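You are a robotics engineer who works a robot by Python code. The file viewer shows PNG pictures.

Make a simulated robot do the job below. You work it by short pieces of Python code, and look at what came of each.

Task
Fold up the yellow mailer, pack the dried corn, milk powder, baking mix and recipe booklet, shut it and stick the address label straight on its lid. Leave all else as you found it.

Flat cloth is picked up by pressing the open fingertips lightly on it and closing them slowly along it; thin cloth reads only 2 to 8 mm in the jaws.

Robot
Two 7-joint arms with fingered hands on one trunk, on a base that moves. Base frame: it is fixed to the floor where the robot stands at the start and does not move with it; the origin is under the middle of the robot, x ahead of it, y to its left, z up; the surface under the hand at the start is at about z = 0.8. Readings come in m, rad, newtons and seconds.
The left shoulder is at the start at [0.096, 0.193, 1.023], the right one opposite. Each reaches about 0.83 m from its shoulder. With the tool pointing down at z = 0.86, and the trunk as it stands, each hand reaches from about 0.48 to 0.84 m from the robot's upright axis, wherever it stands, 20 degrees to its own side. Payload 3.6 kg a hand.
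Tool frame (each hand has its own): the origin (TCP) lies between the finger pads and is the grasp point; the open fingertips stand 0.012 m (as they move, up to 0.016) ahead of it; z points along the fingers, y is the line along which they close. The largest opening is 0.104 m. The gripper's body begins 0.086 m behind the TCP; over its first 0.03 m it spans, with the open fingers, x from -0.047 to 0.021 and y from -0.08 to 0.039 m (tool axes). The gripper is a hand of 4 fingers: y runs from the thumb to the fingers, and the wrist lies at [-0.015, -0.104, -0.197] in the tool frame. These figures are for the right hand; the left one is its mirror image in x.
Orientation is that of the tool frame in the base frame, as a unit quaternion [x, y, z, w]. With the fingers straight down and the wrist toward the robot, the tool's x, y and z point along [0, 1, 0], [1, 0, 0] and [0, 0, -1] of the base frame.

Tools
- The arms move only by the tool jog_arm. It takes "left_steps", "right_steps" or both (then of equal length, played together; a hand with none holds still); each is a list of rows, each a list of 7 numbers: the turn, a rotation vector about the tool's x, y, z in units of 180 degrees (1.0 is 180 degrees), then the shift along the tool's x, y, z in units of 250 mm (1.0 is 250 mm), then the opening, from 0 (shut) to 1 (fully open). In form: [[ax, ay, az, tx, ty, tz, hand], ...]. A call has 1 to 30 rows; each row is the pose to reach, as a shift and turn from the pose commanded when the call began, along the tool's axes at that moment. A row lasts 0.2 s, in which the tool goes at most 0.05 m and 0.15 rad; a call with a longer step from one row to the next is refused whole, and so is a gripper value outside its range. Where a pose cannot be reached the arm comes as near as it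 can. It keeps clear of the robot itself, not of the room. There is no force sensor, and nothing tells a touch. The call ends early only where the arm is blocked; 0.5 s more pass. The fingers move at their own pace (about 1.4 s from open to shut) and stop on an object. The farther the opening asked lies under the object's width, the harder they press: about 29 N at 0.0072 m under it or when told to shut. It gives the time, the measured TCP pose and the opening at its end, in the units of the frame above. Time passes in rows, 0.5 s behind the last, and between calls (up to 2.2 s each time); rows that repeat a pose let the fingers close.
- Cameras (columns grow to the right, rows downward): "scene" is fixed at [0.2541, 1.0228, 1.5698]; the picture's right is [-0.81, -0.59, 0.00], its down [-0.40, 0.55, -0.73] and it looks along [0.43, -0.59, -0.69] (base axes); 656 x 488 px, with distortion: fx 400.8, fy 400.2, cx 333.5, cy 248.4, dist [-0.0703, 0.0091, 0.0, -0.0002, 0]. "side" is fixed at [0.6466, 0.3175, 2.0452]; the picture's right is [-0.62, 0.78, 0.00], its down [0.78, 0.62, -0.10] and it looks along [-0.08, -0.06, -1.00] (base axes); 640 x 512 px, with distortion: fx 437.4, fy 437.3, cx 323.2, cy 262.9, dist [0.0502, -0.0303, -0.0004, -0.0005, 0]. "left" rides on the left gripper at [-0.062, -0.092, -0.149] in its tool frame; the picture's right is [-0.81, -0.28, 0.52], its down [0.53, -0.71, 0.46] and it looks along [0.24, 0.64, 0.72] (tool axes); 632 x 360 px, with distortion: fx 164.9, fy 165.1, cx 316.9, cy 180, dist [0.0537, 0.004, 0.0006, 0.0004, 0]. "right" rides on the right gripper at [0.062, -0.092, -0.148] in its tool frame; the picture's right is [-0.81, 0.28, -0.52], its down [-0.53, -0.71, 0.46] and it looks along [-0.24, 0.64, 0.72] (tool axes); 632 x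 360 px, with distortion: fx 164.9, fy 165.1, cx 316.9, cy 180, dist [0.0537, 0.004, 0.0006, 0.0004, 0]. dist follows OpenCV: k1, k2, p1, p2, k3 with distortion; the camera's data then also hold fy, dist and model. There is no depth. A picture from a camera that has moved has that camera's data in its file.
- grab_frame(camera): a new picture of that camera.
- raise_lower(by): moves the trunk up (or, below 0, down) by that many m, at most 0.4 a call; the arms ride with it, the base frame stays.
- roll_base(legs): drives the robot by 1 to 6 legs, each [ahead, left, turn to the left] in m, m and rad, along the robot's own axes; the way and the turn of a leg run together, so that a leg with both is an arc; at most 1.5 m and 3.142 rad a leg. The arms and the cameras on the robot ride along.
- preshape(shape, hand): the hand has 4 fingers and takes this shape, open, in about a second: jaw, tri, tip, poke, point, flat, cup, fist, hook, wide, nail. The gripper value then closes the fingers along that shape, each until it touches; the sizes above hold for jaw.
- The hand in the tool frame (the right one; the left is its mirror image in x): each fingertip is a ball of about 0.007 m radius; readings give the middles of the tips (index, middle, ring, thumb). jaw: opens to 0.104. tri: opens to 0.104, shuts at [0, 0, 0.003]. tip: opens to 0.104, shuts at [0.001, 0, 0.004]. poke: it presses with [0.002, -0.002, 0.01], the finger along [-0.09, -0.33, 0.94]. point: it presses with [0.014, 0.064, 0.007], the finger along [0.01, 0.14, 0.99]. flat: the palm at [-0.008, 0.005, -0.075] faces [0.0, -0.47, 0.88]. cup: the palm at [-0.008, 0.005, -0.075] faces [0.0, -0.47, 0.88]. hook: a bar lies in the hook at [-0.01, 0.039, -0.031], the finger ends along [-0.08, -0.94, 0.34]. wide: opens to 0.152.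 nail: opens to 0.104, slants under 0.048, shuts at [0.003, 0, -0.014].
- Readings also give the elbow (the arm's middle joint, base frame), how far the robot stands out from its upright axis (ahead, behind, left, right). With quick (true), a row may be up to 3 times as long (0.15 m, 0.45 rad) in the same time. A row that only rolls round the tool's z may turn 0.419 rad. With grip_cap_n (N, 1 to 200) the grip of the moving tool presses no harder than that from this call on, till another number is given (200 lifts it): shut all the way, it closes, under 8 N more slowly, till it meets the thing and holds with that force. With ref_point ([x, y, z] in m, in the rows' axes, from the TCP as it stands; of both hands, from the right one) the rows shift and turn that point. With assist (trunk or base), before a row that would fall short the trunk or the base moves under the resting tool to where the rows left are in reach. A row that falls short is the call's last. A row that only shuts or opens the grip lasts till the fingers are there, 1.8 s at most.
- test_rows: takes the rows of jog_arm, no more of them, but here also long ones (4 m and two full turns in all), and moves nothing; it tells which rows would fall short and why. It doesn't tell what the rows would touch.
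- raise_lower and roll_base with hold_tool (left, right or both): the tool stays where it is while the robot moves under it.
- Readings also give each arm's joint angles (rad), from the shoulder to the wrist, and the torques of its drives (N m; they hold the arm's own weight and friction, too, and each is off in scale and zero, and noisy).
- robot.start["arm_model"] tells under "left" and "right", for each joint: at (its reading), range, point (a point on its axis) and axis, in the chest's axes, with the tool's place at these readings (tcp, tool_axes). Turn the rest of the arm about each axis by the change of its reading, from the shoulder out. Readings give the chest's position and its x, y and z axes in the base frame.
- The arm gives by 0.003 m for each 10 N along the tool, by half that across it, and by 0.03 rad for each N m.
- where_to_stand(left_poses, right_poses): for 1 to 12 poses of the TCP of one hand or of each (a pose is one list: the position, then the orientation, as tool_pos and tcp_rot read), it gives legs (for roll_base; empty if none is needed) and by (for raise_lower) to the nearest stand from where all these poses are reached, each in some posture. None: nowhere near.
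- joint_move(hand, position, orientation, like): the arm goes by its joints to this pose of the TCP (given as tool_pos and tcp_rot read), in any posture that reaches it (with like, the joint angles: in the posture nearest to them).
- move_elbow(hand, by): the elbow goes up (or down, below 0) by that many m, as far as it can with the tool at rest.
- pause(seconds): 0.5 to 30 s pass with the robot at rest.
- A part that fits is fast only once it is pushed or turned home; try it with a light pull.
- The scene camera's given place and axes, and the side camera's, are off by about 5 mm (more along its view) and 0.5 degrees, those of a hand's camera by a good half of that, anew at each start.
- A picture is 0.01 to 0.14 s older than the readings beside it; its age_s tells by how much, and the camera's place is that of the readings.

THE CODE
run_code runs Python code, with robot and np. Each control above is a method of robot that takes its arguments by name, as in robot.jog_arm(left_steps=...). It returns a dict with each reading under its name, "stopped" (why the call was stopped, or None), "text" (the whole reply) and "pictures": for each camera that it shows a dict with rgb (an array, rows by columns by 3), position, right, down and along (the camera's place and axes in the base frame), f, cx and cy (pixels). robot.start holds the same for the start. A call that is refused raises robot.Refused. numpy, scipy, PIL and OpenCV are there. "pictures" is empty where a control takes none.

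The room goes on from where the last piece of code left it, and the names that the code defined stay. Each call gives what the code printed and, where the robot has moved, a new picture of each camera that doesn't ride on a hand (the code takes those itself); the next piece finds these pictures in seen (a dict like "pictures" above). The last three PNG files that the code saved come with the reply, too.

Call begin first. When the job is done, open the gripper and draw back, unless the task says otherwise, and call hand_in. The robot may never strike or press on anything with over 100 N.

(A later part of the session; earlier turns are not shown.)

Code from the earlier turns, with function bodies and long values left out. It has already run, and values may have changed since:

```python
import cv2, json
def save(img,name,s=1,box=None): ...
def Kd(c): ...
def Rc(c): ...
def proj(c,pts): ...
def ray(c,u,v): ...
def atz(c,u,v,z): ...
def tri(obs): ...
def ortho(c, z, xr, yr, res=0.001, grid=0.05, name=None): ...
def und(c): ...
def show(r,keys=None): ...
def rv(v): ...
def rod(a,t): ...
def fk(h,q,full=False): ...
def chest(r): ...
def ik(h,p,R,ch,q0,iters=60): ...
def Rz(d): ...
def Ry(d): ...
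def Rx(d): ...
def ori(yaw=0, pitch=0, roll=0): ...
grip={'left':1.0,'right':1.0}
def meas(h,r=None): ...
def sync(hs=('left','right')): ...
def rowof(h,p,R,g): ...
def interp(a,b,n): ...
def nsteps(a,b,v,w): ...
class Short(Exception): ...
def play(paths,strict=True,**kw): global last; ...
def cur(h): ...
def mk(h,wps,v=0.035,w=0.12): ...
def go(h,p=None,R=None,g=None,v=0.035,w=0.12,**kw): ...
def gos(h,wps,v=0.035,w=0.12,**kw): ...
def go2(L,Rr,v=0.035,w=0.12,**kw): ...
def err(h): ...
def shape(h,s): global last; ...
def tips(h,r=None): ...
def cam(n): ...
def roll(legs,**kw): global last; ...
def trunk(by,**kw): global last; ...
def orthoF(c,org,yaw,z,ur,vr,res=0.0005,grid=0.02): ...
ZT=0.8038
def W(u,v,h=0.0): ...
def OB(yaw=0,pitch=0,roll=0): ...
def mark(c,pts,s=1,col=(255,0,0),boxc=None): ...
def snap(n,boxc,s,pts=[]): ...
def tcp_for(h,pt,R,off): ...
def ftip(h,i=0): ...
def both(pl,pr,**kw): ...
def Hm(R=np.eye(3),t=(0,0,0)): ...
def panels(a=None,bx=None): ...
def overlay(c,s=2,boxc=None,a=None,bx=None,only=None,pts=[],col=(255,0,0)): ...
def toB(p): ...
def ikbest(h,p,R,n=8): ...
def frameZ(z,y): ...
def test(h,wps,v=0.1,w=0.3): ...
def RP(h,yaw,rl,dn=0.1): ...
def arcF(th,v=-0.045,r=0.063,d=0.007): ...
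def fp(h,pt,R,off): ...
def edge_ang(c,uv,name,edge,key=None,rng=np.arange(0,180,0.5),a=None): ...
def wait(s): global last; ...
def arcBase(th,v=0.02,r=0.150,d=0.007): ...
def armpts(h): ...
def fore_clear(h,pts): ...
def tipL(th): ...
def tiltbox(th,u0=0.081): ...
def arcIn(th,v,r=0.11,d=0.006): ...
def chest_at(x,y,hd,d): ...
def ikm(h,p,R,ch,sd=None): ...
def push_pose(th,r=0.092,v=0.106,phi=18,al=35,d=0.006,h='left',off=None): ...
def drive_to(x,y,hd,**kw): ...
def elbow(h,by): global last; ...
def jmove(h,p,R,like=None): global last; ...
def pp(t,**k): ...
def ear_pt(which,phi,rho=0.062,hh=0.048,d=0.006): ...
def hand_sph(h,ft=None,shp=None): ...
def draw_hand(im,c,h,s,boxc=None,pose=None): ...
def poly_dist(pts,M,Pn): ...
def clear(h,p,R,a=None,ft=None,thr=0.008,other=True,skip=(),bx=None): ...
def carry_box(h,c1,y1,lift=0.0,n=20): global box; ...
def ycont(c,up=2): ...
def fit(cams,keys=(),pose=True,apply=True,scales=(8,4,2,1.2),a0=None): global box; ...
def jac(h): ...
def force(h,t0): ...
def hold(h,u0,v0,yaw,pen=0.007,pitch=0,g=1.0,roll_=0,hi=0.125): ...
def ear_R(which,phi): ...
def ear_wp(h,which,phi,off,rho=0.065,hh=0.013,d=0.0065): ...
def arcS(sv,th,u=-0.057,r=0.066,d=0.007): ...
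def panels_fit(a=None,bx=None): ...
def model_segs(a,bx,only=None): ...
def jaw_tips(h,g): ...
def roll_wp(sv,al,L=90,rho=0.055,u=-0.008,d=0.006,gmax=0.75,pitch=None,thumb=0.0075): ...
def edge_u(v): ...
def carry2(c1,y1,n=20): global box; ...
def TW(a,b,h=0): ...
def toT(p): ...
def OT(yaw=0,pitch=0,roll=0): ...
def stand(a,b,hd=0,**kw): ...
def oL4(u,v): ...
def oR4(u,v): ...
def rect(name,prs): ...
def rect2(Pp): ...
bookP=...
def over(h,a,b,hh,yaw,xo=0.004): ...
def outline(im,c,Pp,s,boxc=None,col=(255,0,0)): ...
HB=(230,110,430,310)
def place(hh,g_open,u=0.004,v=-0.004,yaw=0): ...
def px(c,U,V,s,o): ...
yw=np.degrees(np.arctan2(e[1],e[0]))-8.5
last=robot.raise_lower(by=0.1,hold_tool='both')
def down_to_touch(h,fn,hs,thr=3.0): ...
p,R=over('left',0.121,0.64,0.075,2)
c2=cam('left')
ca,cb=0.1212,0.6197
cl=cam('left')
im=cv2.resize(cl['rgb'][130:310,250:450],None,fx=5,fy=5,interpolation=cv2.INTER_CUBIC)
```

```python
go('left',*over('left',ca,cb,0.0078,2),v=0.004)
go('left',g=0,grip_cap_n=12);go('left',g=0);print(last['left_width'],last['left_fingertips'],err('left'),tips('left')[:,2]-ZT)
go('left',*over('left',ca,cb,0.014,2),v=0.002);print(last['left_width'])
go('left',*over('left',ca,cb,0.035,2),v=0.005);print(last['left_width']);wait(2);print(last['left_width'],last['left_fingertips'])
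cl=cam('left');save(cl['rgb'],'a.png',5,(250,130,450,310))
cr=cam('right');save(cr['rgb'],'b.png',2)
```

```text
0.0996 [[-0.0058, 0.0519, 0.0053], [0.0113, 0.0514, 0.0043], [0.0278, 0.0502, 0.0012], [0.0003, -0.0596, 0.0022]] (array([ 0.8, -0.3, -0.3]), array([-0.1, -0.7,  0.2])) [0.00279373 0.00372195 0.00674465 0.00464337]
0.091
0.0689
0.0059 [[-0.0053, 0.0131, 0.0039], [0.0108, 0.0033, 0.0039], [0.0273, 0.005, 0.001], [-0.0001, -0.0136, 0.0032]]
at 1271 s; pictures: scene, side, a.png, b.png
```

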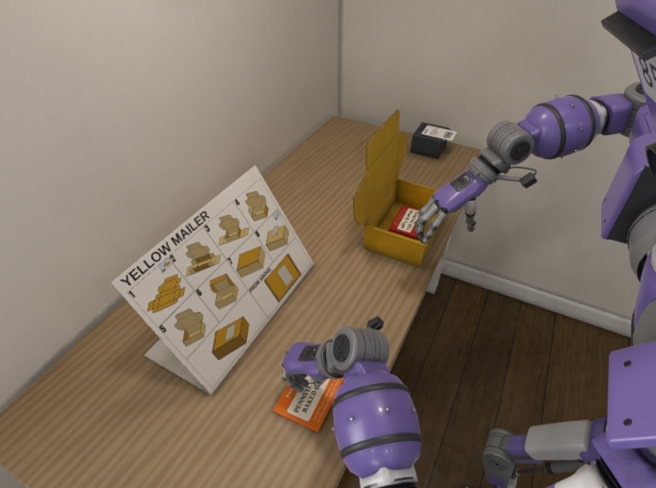

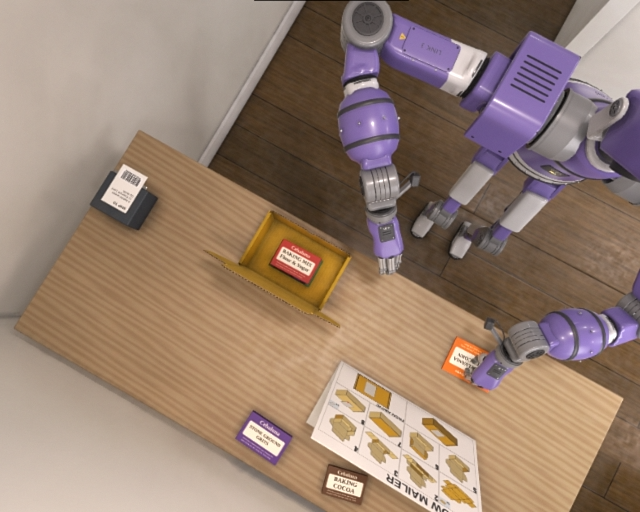

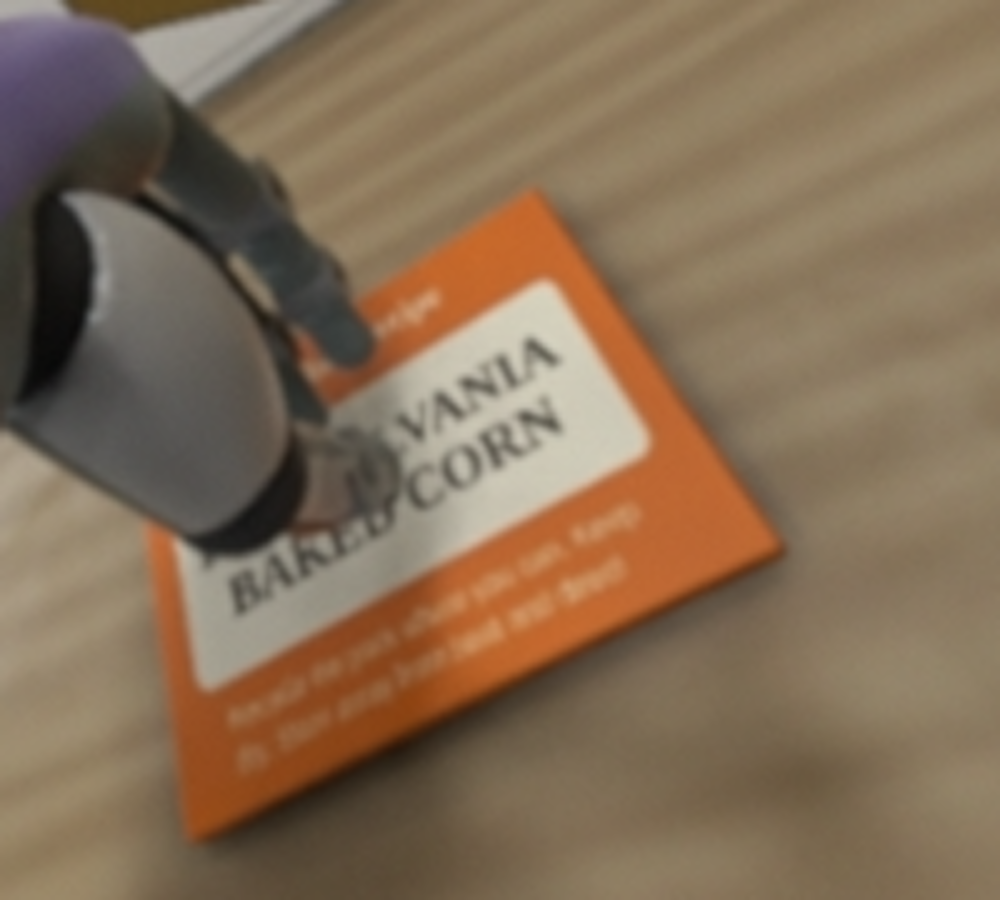

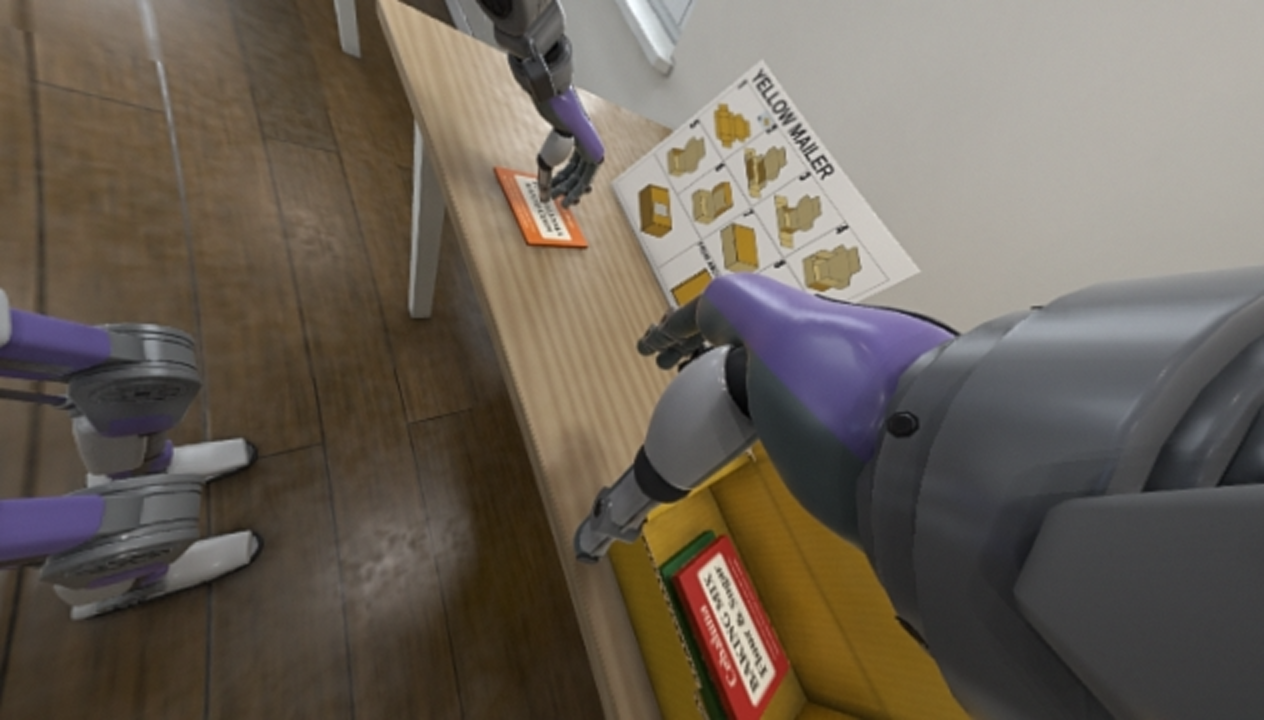

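```python
go('left',*over('left',0.12,0.64,0.10,2),g=0.74,v=0.025,grip_cap_n=200)
stand(-0.40,0.68);sync(['left','right']);show(last)
go('left',*over('left',0.12,0.70,0.085,0),v=0.03);c2=cam('left');save(c2['rgb'],'a.png',2)
go('left',*over('left',0.12,1.12,0.085,0),v=0.035);c3=cam('left');save(c3['rgb'],'b.png',2);show(last)
```

```text
base [-0.005, 0.7195, 0.156] None
left [0.4954 0.9336 0.902 ] [ 0.637  0.771 -0.001  0.001] w 0.1086 q [ 1.11  0.66 -0.87  1.96  0.45 -1.48  0.95] elb [0.18 1.12 1.03]
right [0.4114 0.5251 0.9919] [ 0.318  0.948 -0.001  0.001] w 0.1018 q [ 0.37  1.67 -0.13  2.3   1.57 -0.73 -0.06] elb [0.16 0.24 1.24]
chest [0.0362, 0.7239, 1.2269] 23.3 trav [-0.449, 0.087] base [-0.005, 0.7195, 0.156] stop None
left [0.4484 1.2256 0.8908] [ 0.653  0.758 -0.002  0.001] w 0.1086 q [ 0.9   1.25 -0.65  1.59  1.12 -0.83  0.28] elb [0.06 1.22 1.13]
right [0.4136 0.5242 0.9933] [ 0.318  0.948 -0.001  0.001] w 0.1018 q [ 0.37  1.67 -0.13  2.3   1.57 -0.74 -0.06] elb [0.16 0.24 1.24]
chest [0.0365, 0.7243, 1.2278] 23.3 trav [-0.449, 0.087] base [-0.0051, 0.7199, 0.156] stop None
at 1279 s; pictures: scene, side, a.png, b.png
```

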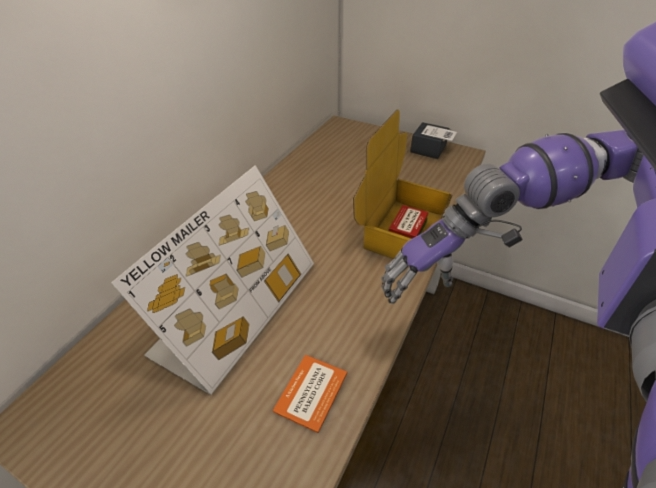

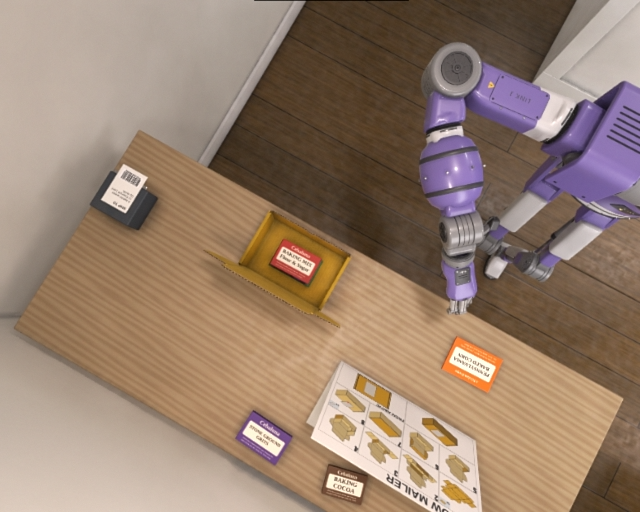

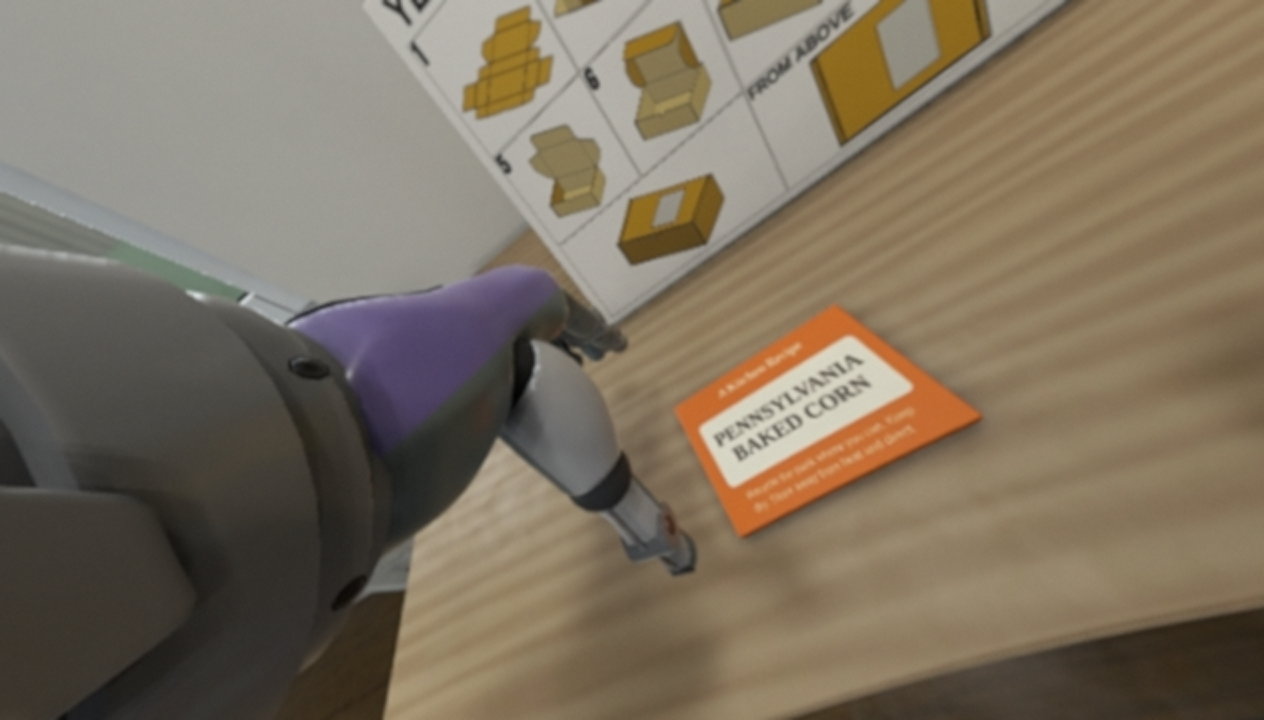

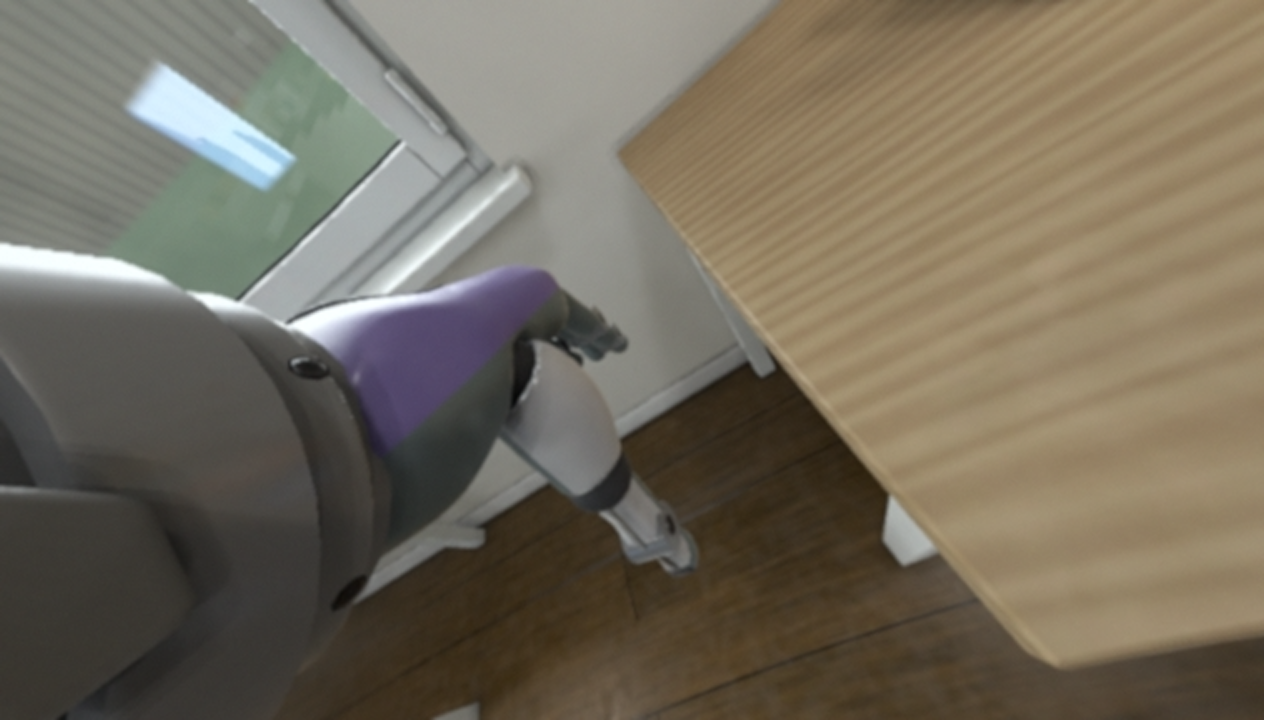

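```python
bookP=rect2(np.array([atz(*px(c2,U,V,2,(0,0)),ZT+0.004) for U,V in [(981,416),(836,305),(674,411),(743,536)]]))
for U,V in [(1058,664),(1000,600),(895,482),(780,347),(690,240),(619,154)]:
    print(np.round(toT(atz(*px(c3,U,V,2,(0,0)),ZT-0.002)),4))
im=cv2.resize(c3['rgb'][150:360,380:600],None,fx=4,fy=4,interpolation=cv2.INTER_CUBIC)
for b in [1.02,1.03]: outline(im,c3,np.array([TW(0,b,-0.002),TW(0.3,b,-0.002)]),4,(380,150),(0,255,0))
save(im,'a.png')
```

```text
centre [0.1184 0.6214 0.004 ] len 0.0981 0.1389 yaws (table) 3.8 93.4
[-0.0075  1.0186 -0.002 ]
[ 0.0113  1.0187 -0.002 ]
[ 0.0623  1.0192 -0.002 ]
[ 0.169   1.0197 -0.002 ]
[ 0.3422  1.0222 -0.002 ]
[ 0.6415  1.0275 -0.002 ]
at 1279 s; pictures: a.png
```

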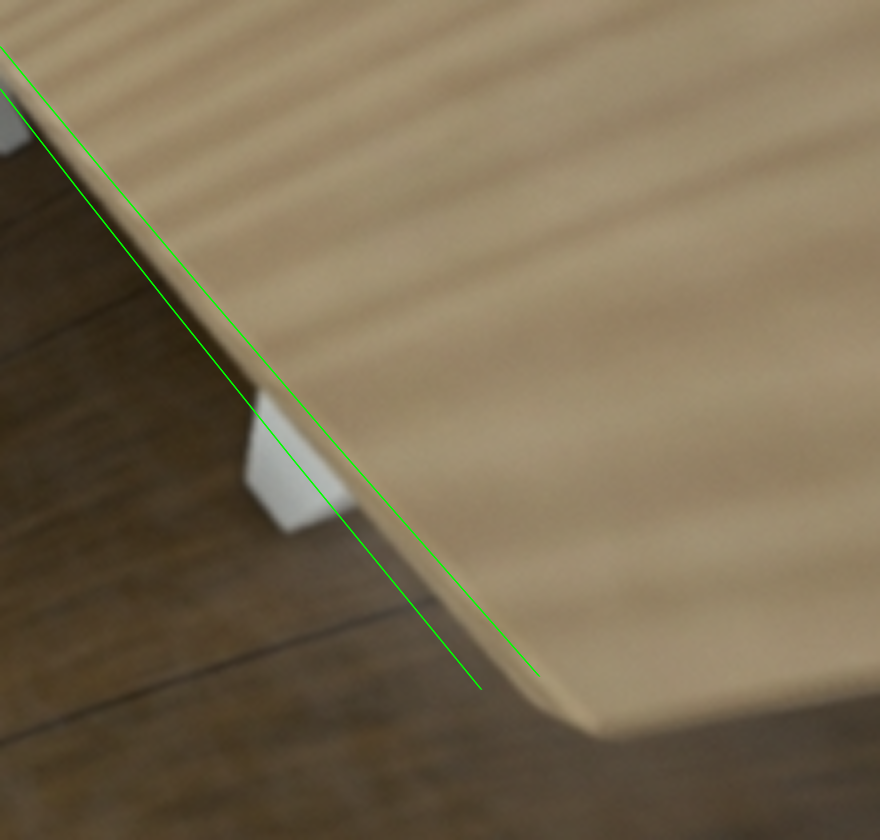

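```python
yw=3.5
def bk(a,b,z,yaw,s): # hand pose for booklet centre (a,b), grasp s to the left of the centre
    R=OT(yaw);return TW(a,b,z)+R@np.array([s,0,0]),R
go('left',*bk(0.1184,0.6214,0.06,yw,0.03),v=0.035);print(last['left_width'])
z=down_to_touch('left',lambda z:bk(0.1184,0.6214,z,yw,0.03),[0.018,0.011,0.009,0.007,0.005,0.003],thr=2.0)
print(np.round(toT(tips('left')),4))
zb=z+0.0025
go('left',*bk(0.1184,0.6214,zb,yw,0.03),v=0.004)
go('left',g=0,grip_cap_n=8);go('left',g=0);go('left',g=0);print(last['left_width'],last['left_fingertips'],err('left'),tips('left')[:,2]-ZT)
go('left',*bk(0.1184,0.70,zb,2,0.03),v=0.008);print(last['left_width'],last['left_fingertips'],err('left'),tips('left')[:,2]-ZT)
cl=cam('left');save(cl['rgb'],'a.png',5,(250,130,450,310))
```

```text
0.1086
0.011 [-1.4  1.4 -0.9] [-0.3  0.3  1.6]
0.009 [-0.5  0.9  0.8] [0.1 0.4 1.4]
0.007 [-0.6  0.3 -0.3] [-0.9  0.2  1.2]
0.005 [-0.  -0.2  1.4] [-0.6  0.5  0.6]
0.003 [ 0.3 -0.2  2.9] [-0.7 -0.3 -2. ]
[[0.1775 0.6486 0.0045]
 [0.1793 0.6667 0.0042]
 [0.1792 0.6829 0.0085]
 [0.0534 0.6477 0.0054]]
0.0923 [[-0.0058, 0.0511, 0.0043], [0.0105, 0.0508, 0.0039], [0.0265, 0.0495, 0.0004], [0.0001, -0.0591, 0.0019]] (array([1.3, 0.4, 3. ]), array([-0.1,  0.1,  0. ])) [0.00412785 0.0045078  0.00798967 0.00669178]
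0.0928 [[-0.0061, 0.0497, 0.0042], [0.0101, 0.0492, 0.0035], [0.0265, 0.0495, 0.0004], [-0.0005, -0.0583, 0.0019]] (array([-0.2, -1.1,  4. ]), array([-0.2,  0.1, -0.1])) [0.00523593 0.00587043 0.00890264 0.0077066 ]
at 1292 s; pictures: scene, side, a.png
```

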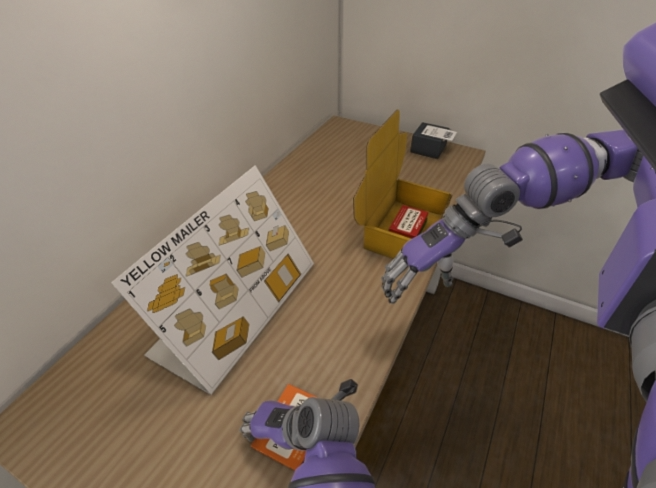

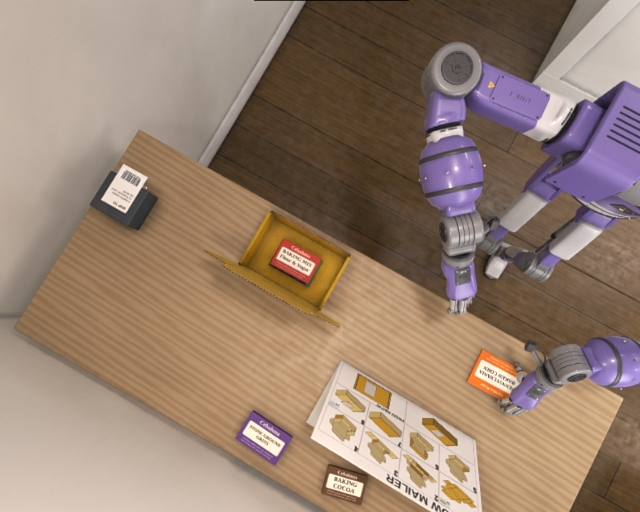

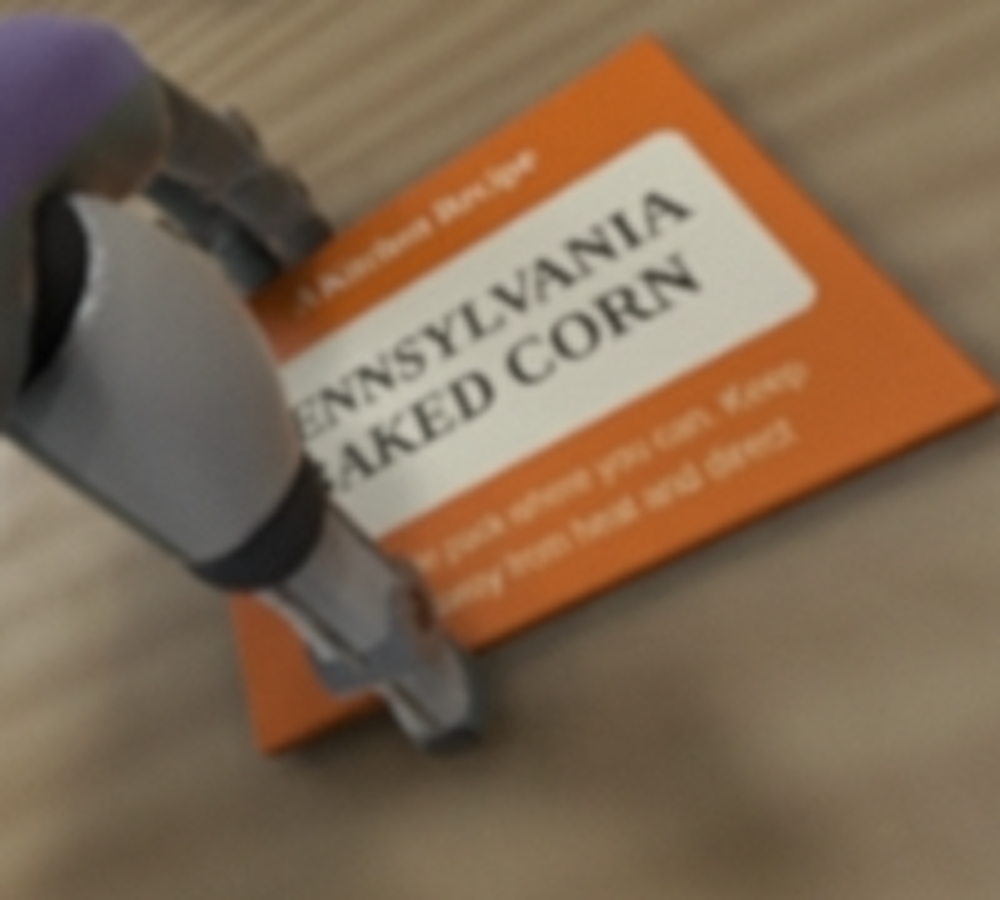

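```python
go('left',*bk(0.1184,0.96,zb,0.5,0.03),v=0.012);print(last['left_width'],last['left_fingertips'],err('left'),tips('left')[:,2]-ZT)
cl=cam('left')
def rectP(a,b,z,yaw,la,lb): return np.array([TW(a,b,z)+Rz(8.5+yaw)@np.array([sa*la/2,sb*lb/2,0]) for sa,sb in [(-1,-1),(1,-1),(1,1),(-1,1)]])
im=cv2.resize(cl['rgb'][110:330,250:480],None,fx=4,fy=4,interpolation=cv2.INTER_CUBIC)
outline(im,cl,rectP(0.1184,0.96,0.004,0.5,0.098,0.139),4,(250,110),(0,255,0));outline(im,cl,np.array([TW(0,1.019,-0.002),TW(0.3,1.021,-0.002)]),4,(250,110),(0,255,255));save(im,'a.png')
```

```text
0.0883 [[-0.0061, 0.0497, 0.0042], [0.0111, 0.0497, 0.0029], [0.0264, 0.0493, 0.0], [-0.0007, -0.0595, 0.0017]] (array([0.8, 0.7, 1.7]), array([0.1, 0.1, 0.2])) [0.00292634 0.00425254 0.00717635 0.00557601]
at 1296 s; pictures: scene, side, a.png
```

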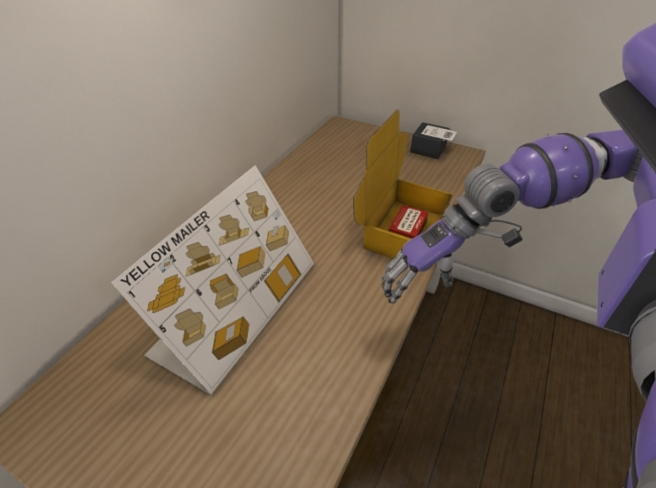

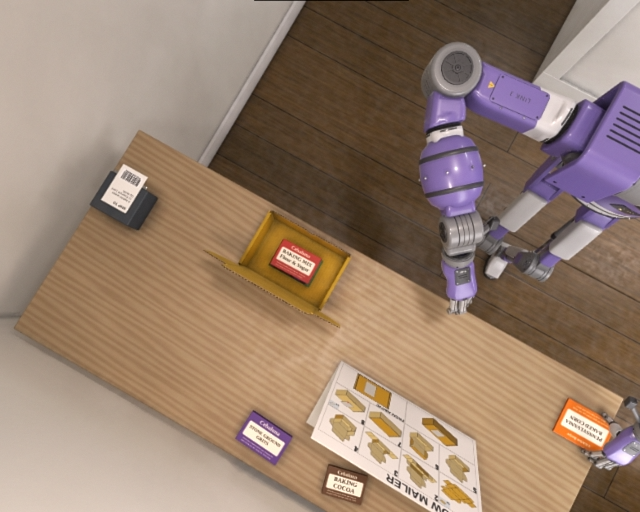

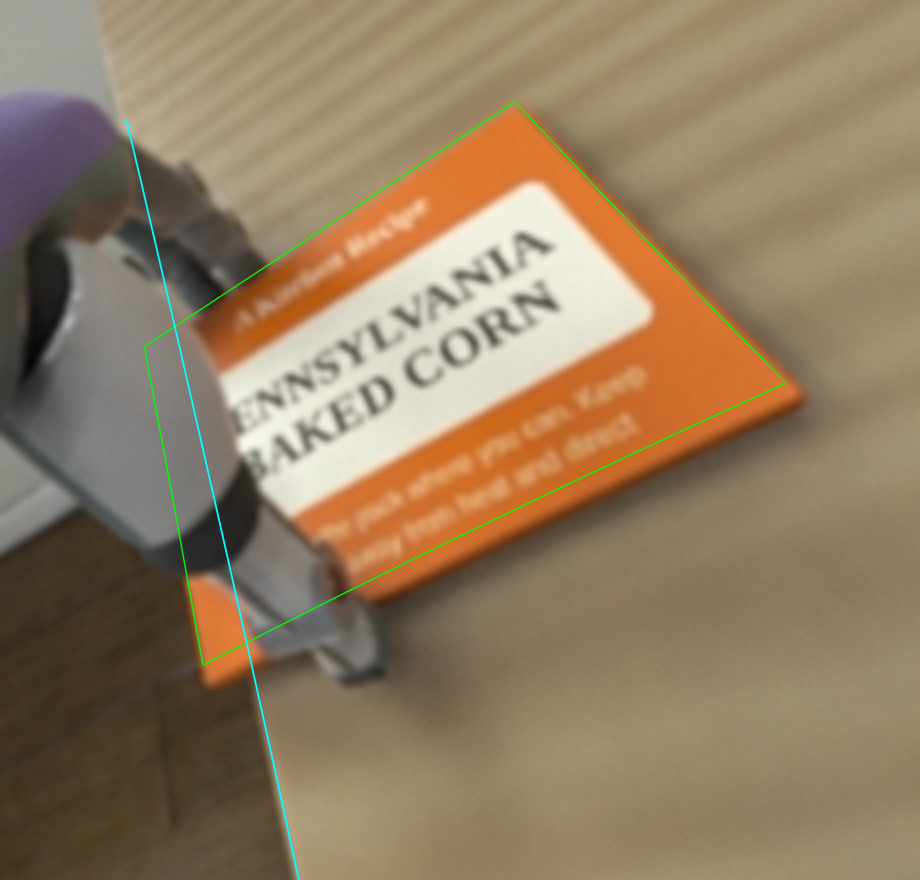

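```python
go('left',*bk(0.1184,1.002,zb+0.001,0.5,0.03),v=0.005);print(last['left_width'],last['left_fingertips'],err('left'),tips('left')[:,2]-ZT)
go('left',g=0.74,grip_cap_n=200);go('left',g=0.74);print(last['left_width'])
go('left',*bk(0.1155,1.002,zb+0.003,0.5,0.037),v=0.004);t0=last['left_joint torques']
cl=cam('left')
im=cv2.resize(cl['rgb'][110:330,250:480],None,fx=4,fy=4,interpolation=cv2.INTER_CUBIC)
outline(im,cl,rectP(0.1155,1.002,0.004,0.5,0.098,0.139),4,(250,110),(0,255,0));outline(im,cl,np.array([TW(0,1.019,-0.002),TW(0.3,1.021,-0.002)]),4,(250,110),(0,255,255));save(im,'a.png')
print(np.round(toT(tips('left')),4))
```

```text
0.0883 [[-0.0061, 0.0497, 0.0042], [0.0111, 0.0497, 0.0029], [0.0264, 0.0493, 0.0], [-0.0015, -0.0587, 0.0019]] (array([-1.1,  1.4,  1.9]), array([0. , 0. , 0.2])) [0.0042 0.0055 0.0084 0.0065]
0.1129
[[0.1774 1.0355 0.0096]
 [0.1784 1.0515 0.0086]
 [0.1783 1.0685 0.0119]
 [0.0505 1.04   0.0104]]
at 1301 s; pictures: scene, side, a.png
```

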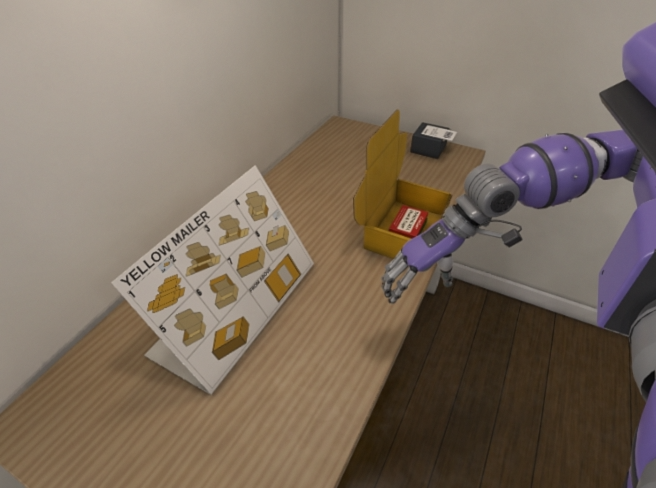

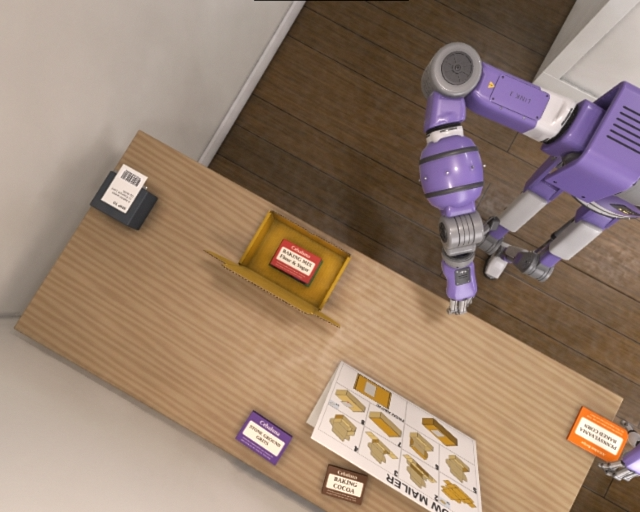

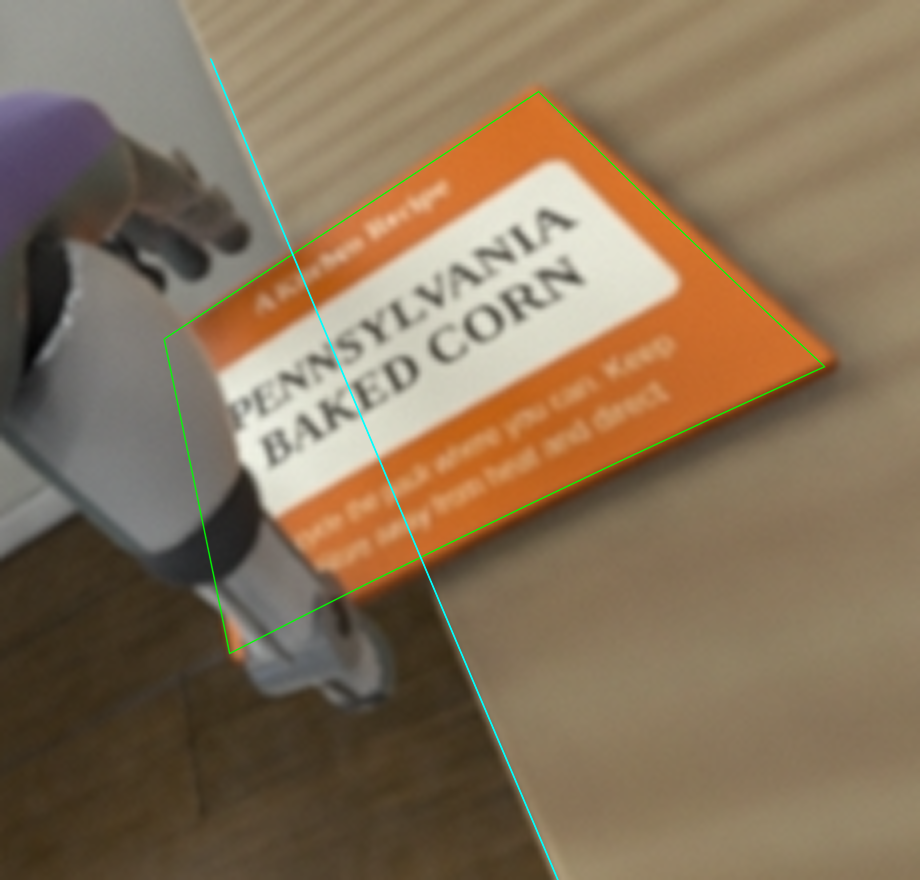

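```python
def bk(a,b,z,yaw,s,pitch=0.9):
    R=OT(yaw,pitch);return TW(a,b,z)+R@np.array([s,0,0]),R
go('left',*bk(0.117,1.002,0.0,0.5,0.0335),v=0.003);print(force('left',t0),np.round(toT(tips('left')),4))
go('left',g=0,grip_cap_n=9);go('left',g=0);go('left',g=0);print(last['left_width'],last['left_fingertips'],err('left'),tips('left')[:,2]-ZT)
cl=cam('left');save(cl['rgb'],'a.png',4,(250,110,480,330))
go('left',*bk(0.117,1.002,0.012,0.5,0.0335),v=0.003);print(last['left_width'],last['left_fingertips'],err('left'),tips('left')[:,2]-ZT)
cl=cam('left');save(cl['rgb'],'b.png',4,(250,110,480,330))
```

```text
[ 0.7 -0.3 -1.8] [[1.7920e-01 1.0315e+00 1.2000e-03]
 [1.8040e-01 1.0475e+00 2.0000e-04]
 [1.8040e-01 1.0645e+00 3.5000e-03]
 [5.2400e-02 1.0371e+00 6.0000e-04]]
0.0945 [[-0.0061, 0.0544, 0.0039], [0.0106, 0.0539, 0.0038], [0.0271, 0.0537, -0.0006], [0.0, -0.0583, 0.0015]] (array([-1.1,  0.1,  2.5]), array([-0.1,  0.1, -0.2])) [-0.00062593 -0.00055103  0.00382789  0.00017806]
0.0947 [[-0.0061, 0.0544, 0.0039], [0.0106, 0.0539, 0.0038], [0.0271, 0.0537, -0.0006], [0.0, -0.0583, 0.0015]] (array([-0.8,  1.9,  1.4]), array([-0.1, -0.1, -0.2])) [0.01042896 0.01049884 0.01487344 0.01091373]
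at 1305 s; pictures: scene, side, a.png, b.png
```

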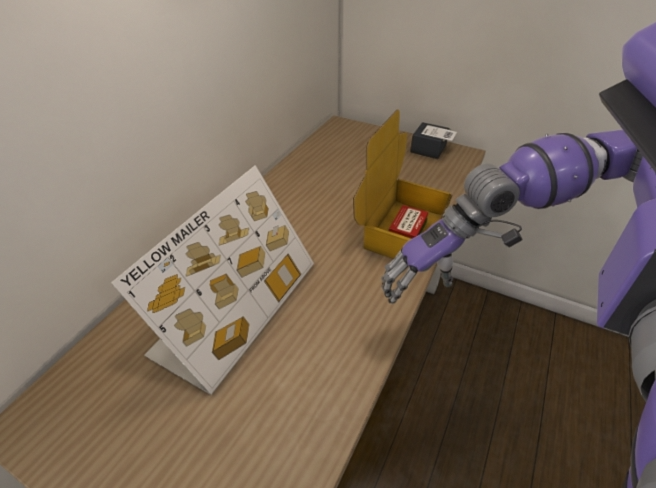

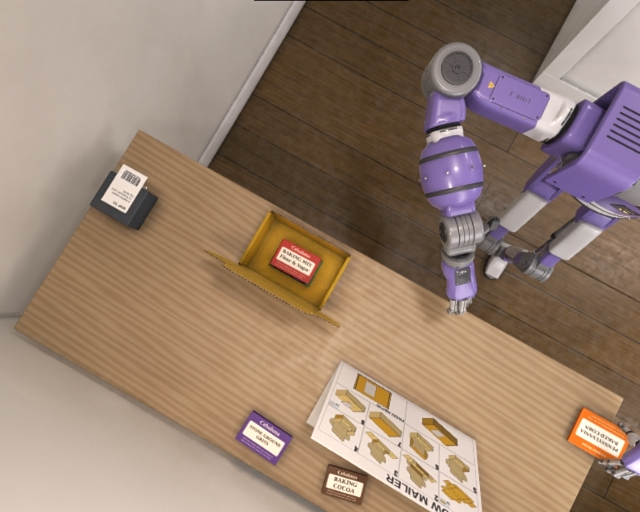

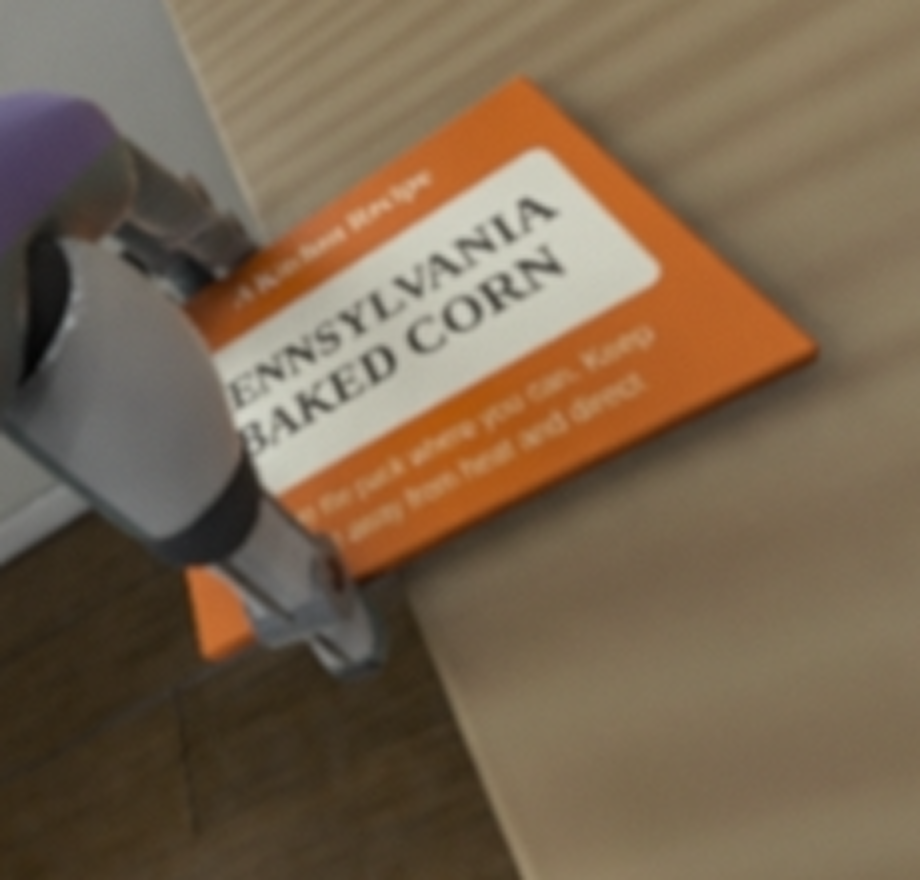

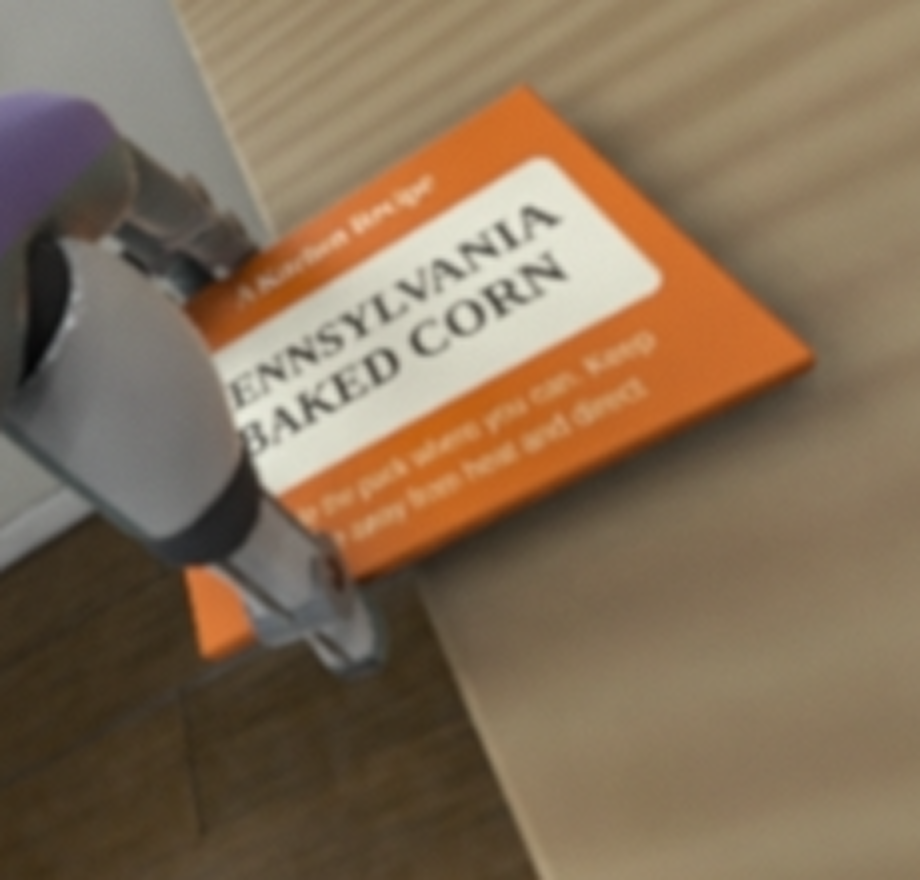

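```python
go('left',*bk(0.117,0.92,0.014,0.5,0.0335),v=0.008);print(last['left_width'])
go('left',*bk(0.117,0.90,0.035,0.5,0.0335),v=0.005);print(last['left_width'],last['left_fingertips'])
cl=cam('left');save(cl['rgb'],'a.png',4,(250,110,480,330))
wait(5);print(last['left_width'],last['left_fingertips'])
cl=cam('left');save(cl['rgb'],'b.png',4,(250,110,480,330))
cr=cam('right');save(cr['rgb'],'c.png',8,(190,20,310,120))
```

```text
0.098
0.0979 [[-0.0071, 0.0552, 0.0044], [0.0124, 0.0543, 0.0056], [0.0271, 0.0537, -0.0006], [0.0, -0.0583, 0.0015]]
0.0973 [[-0.0071, 0.0552, 0.0044], [0.0124, 0.0543, 0.0056], [0.0271, 0.0537, -0.0006], [0.0, -0.0583, 0.0015]]
at 1315 s; pictures: scene, side, a.png, b.png, c.png
```

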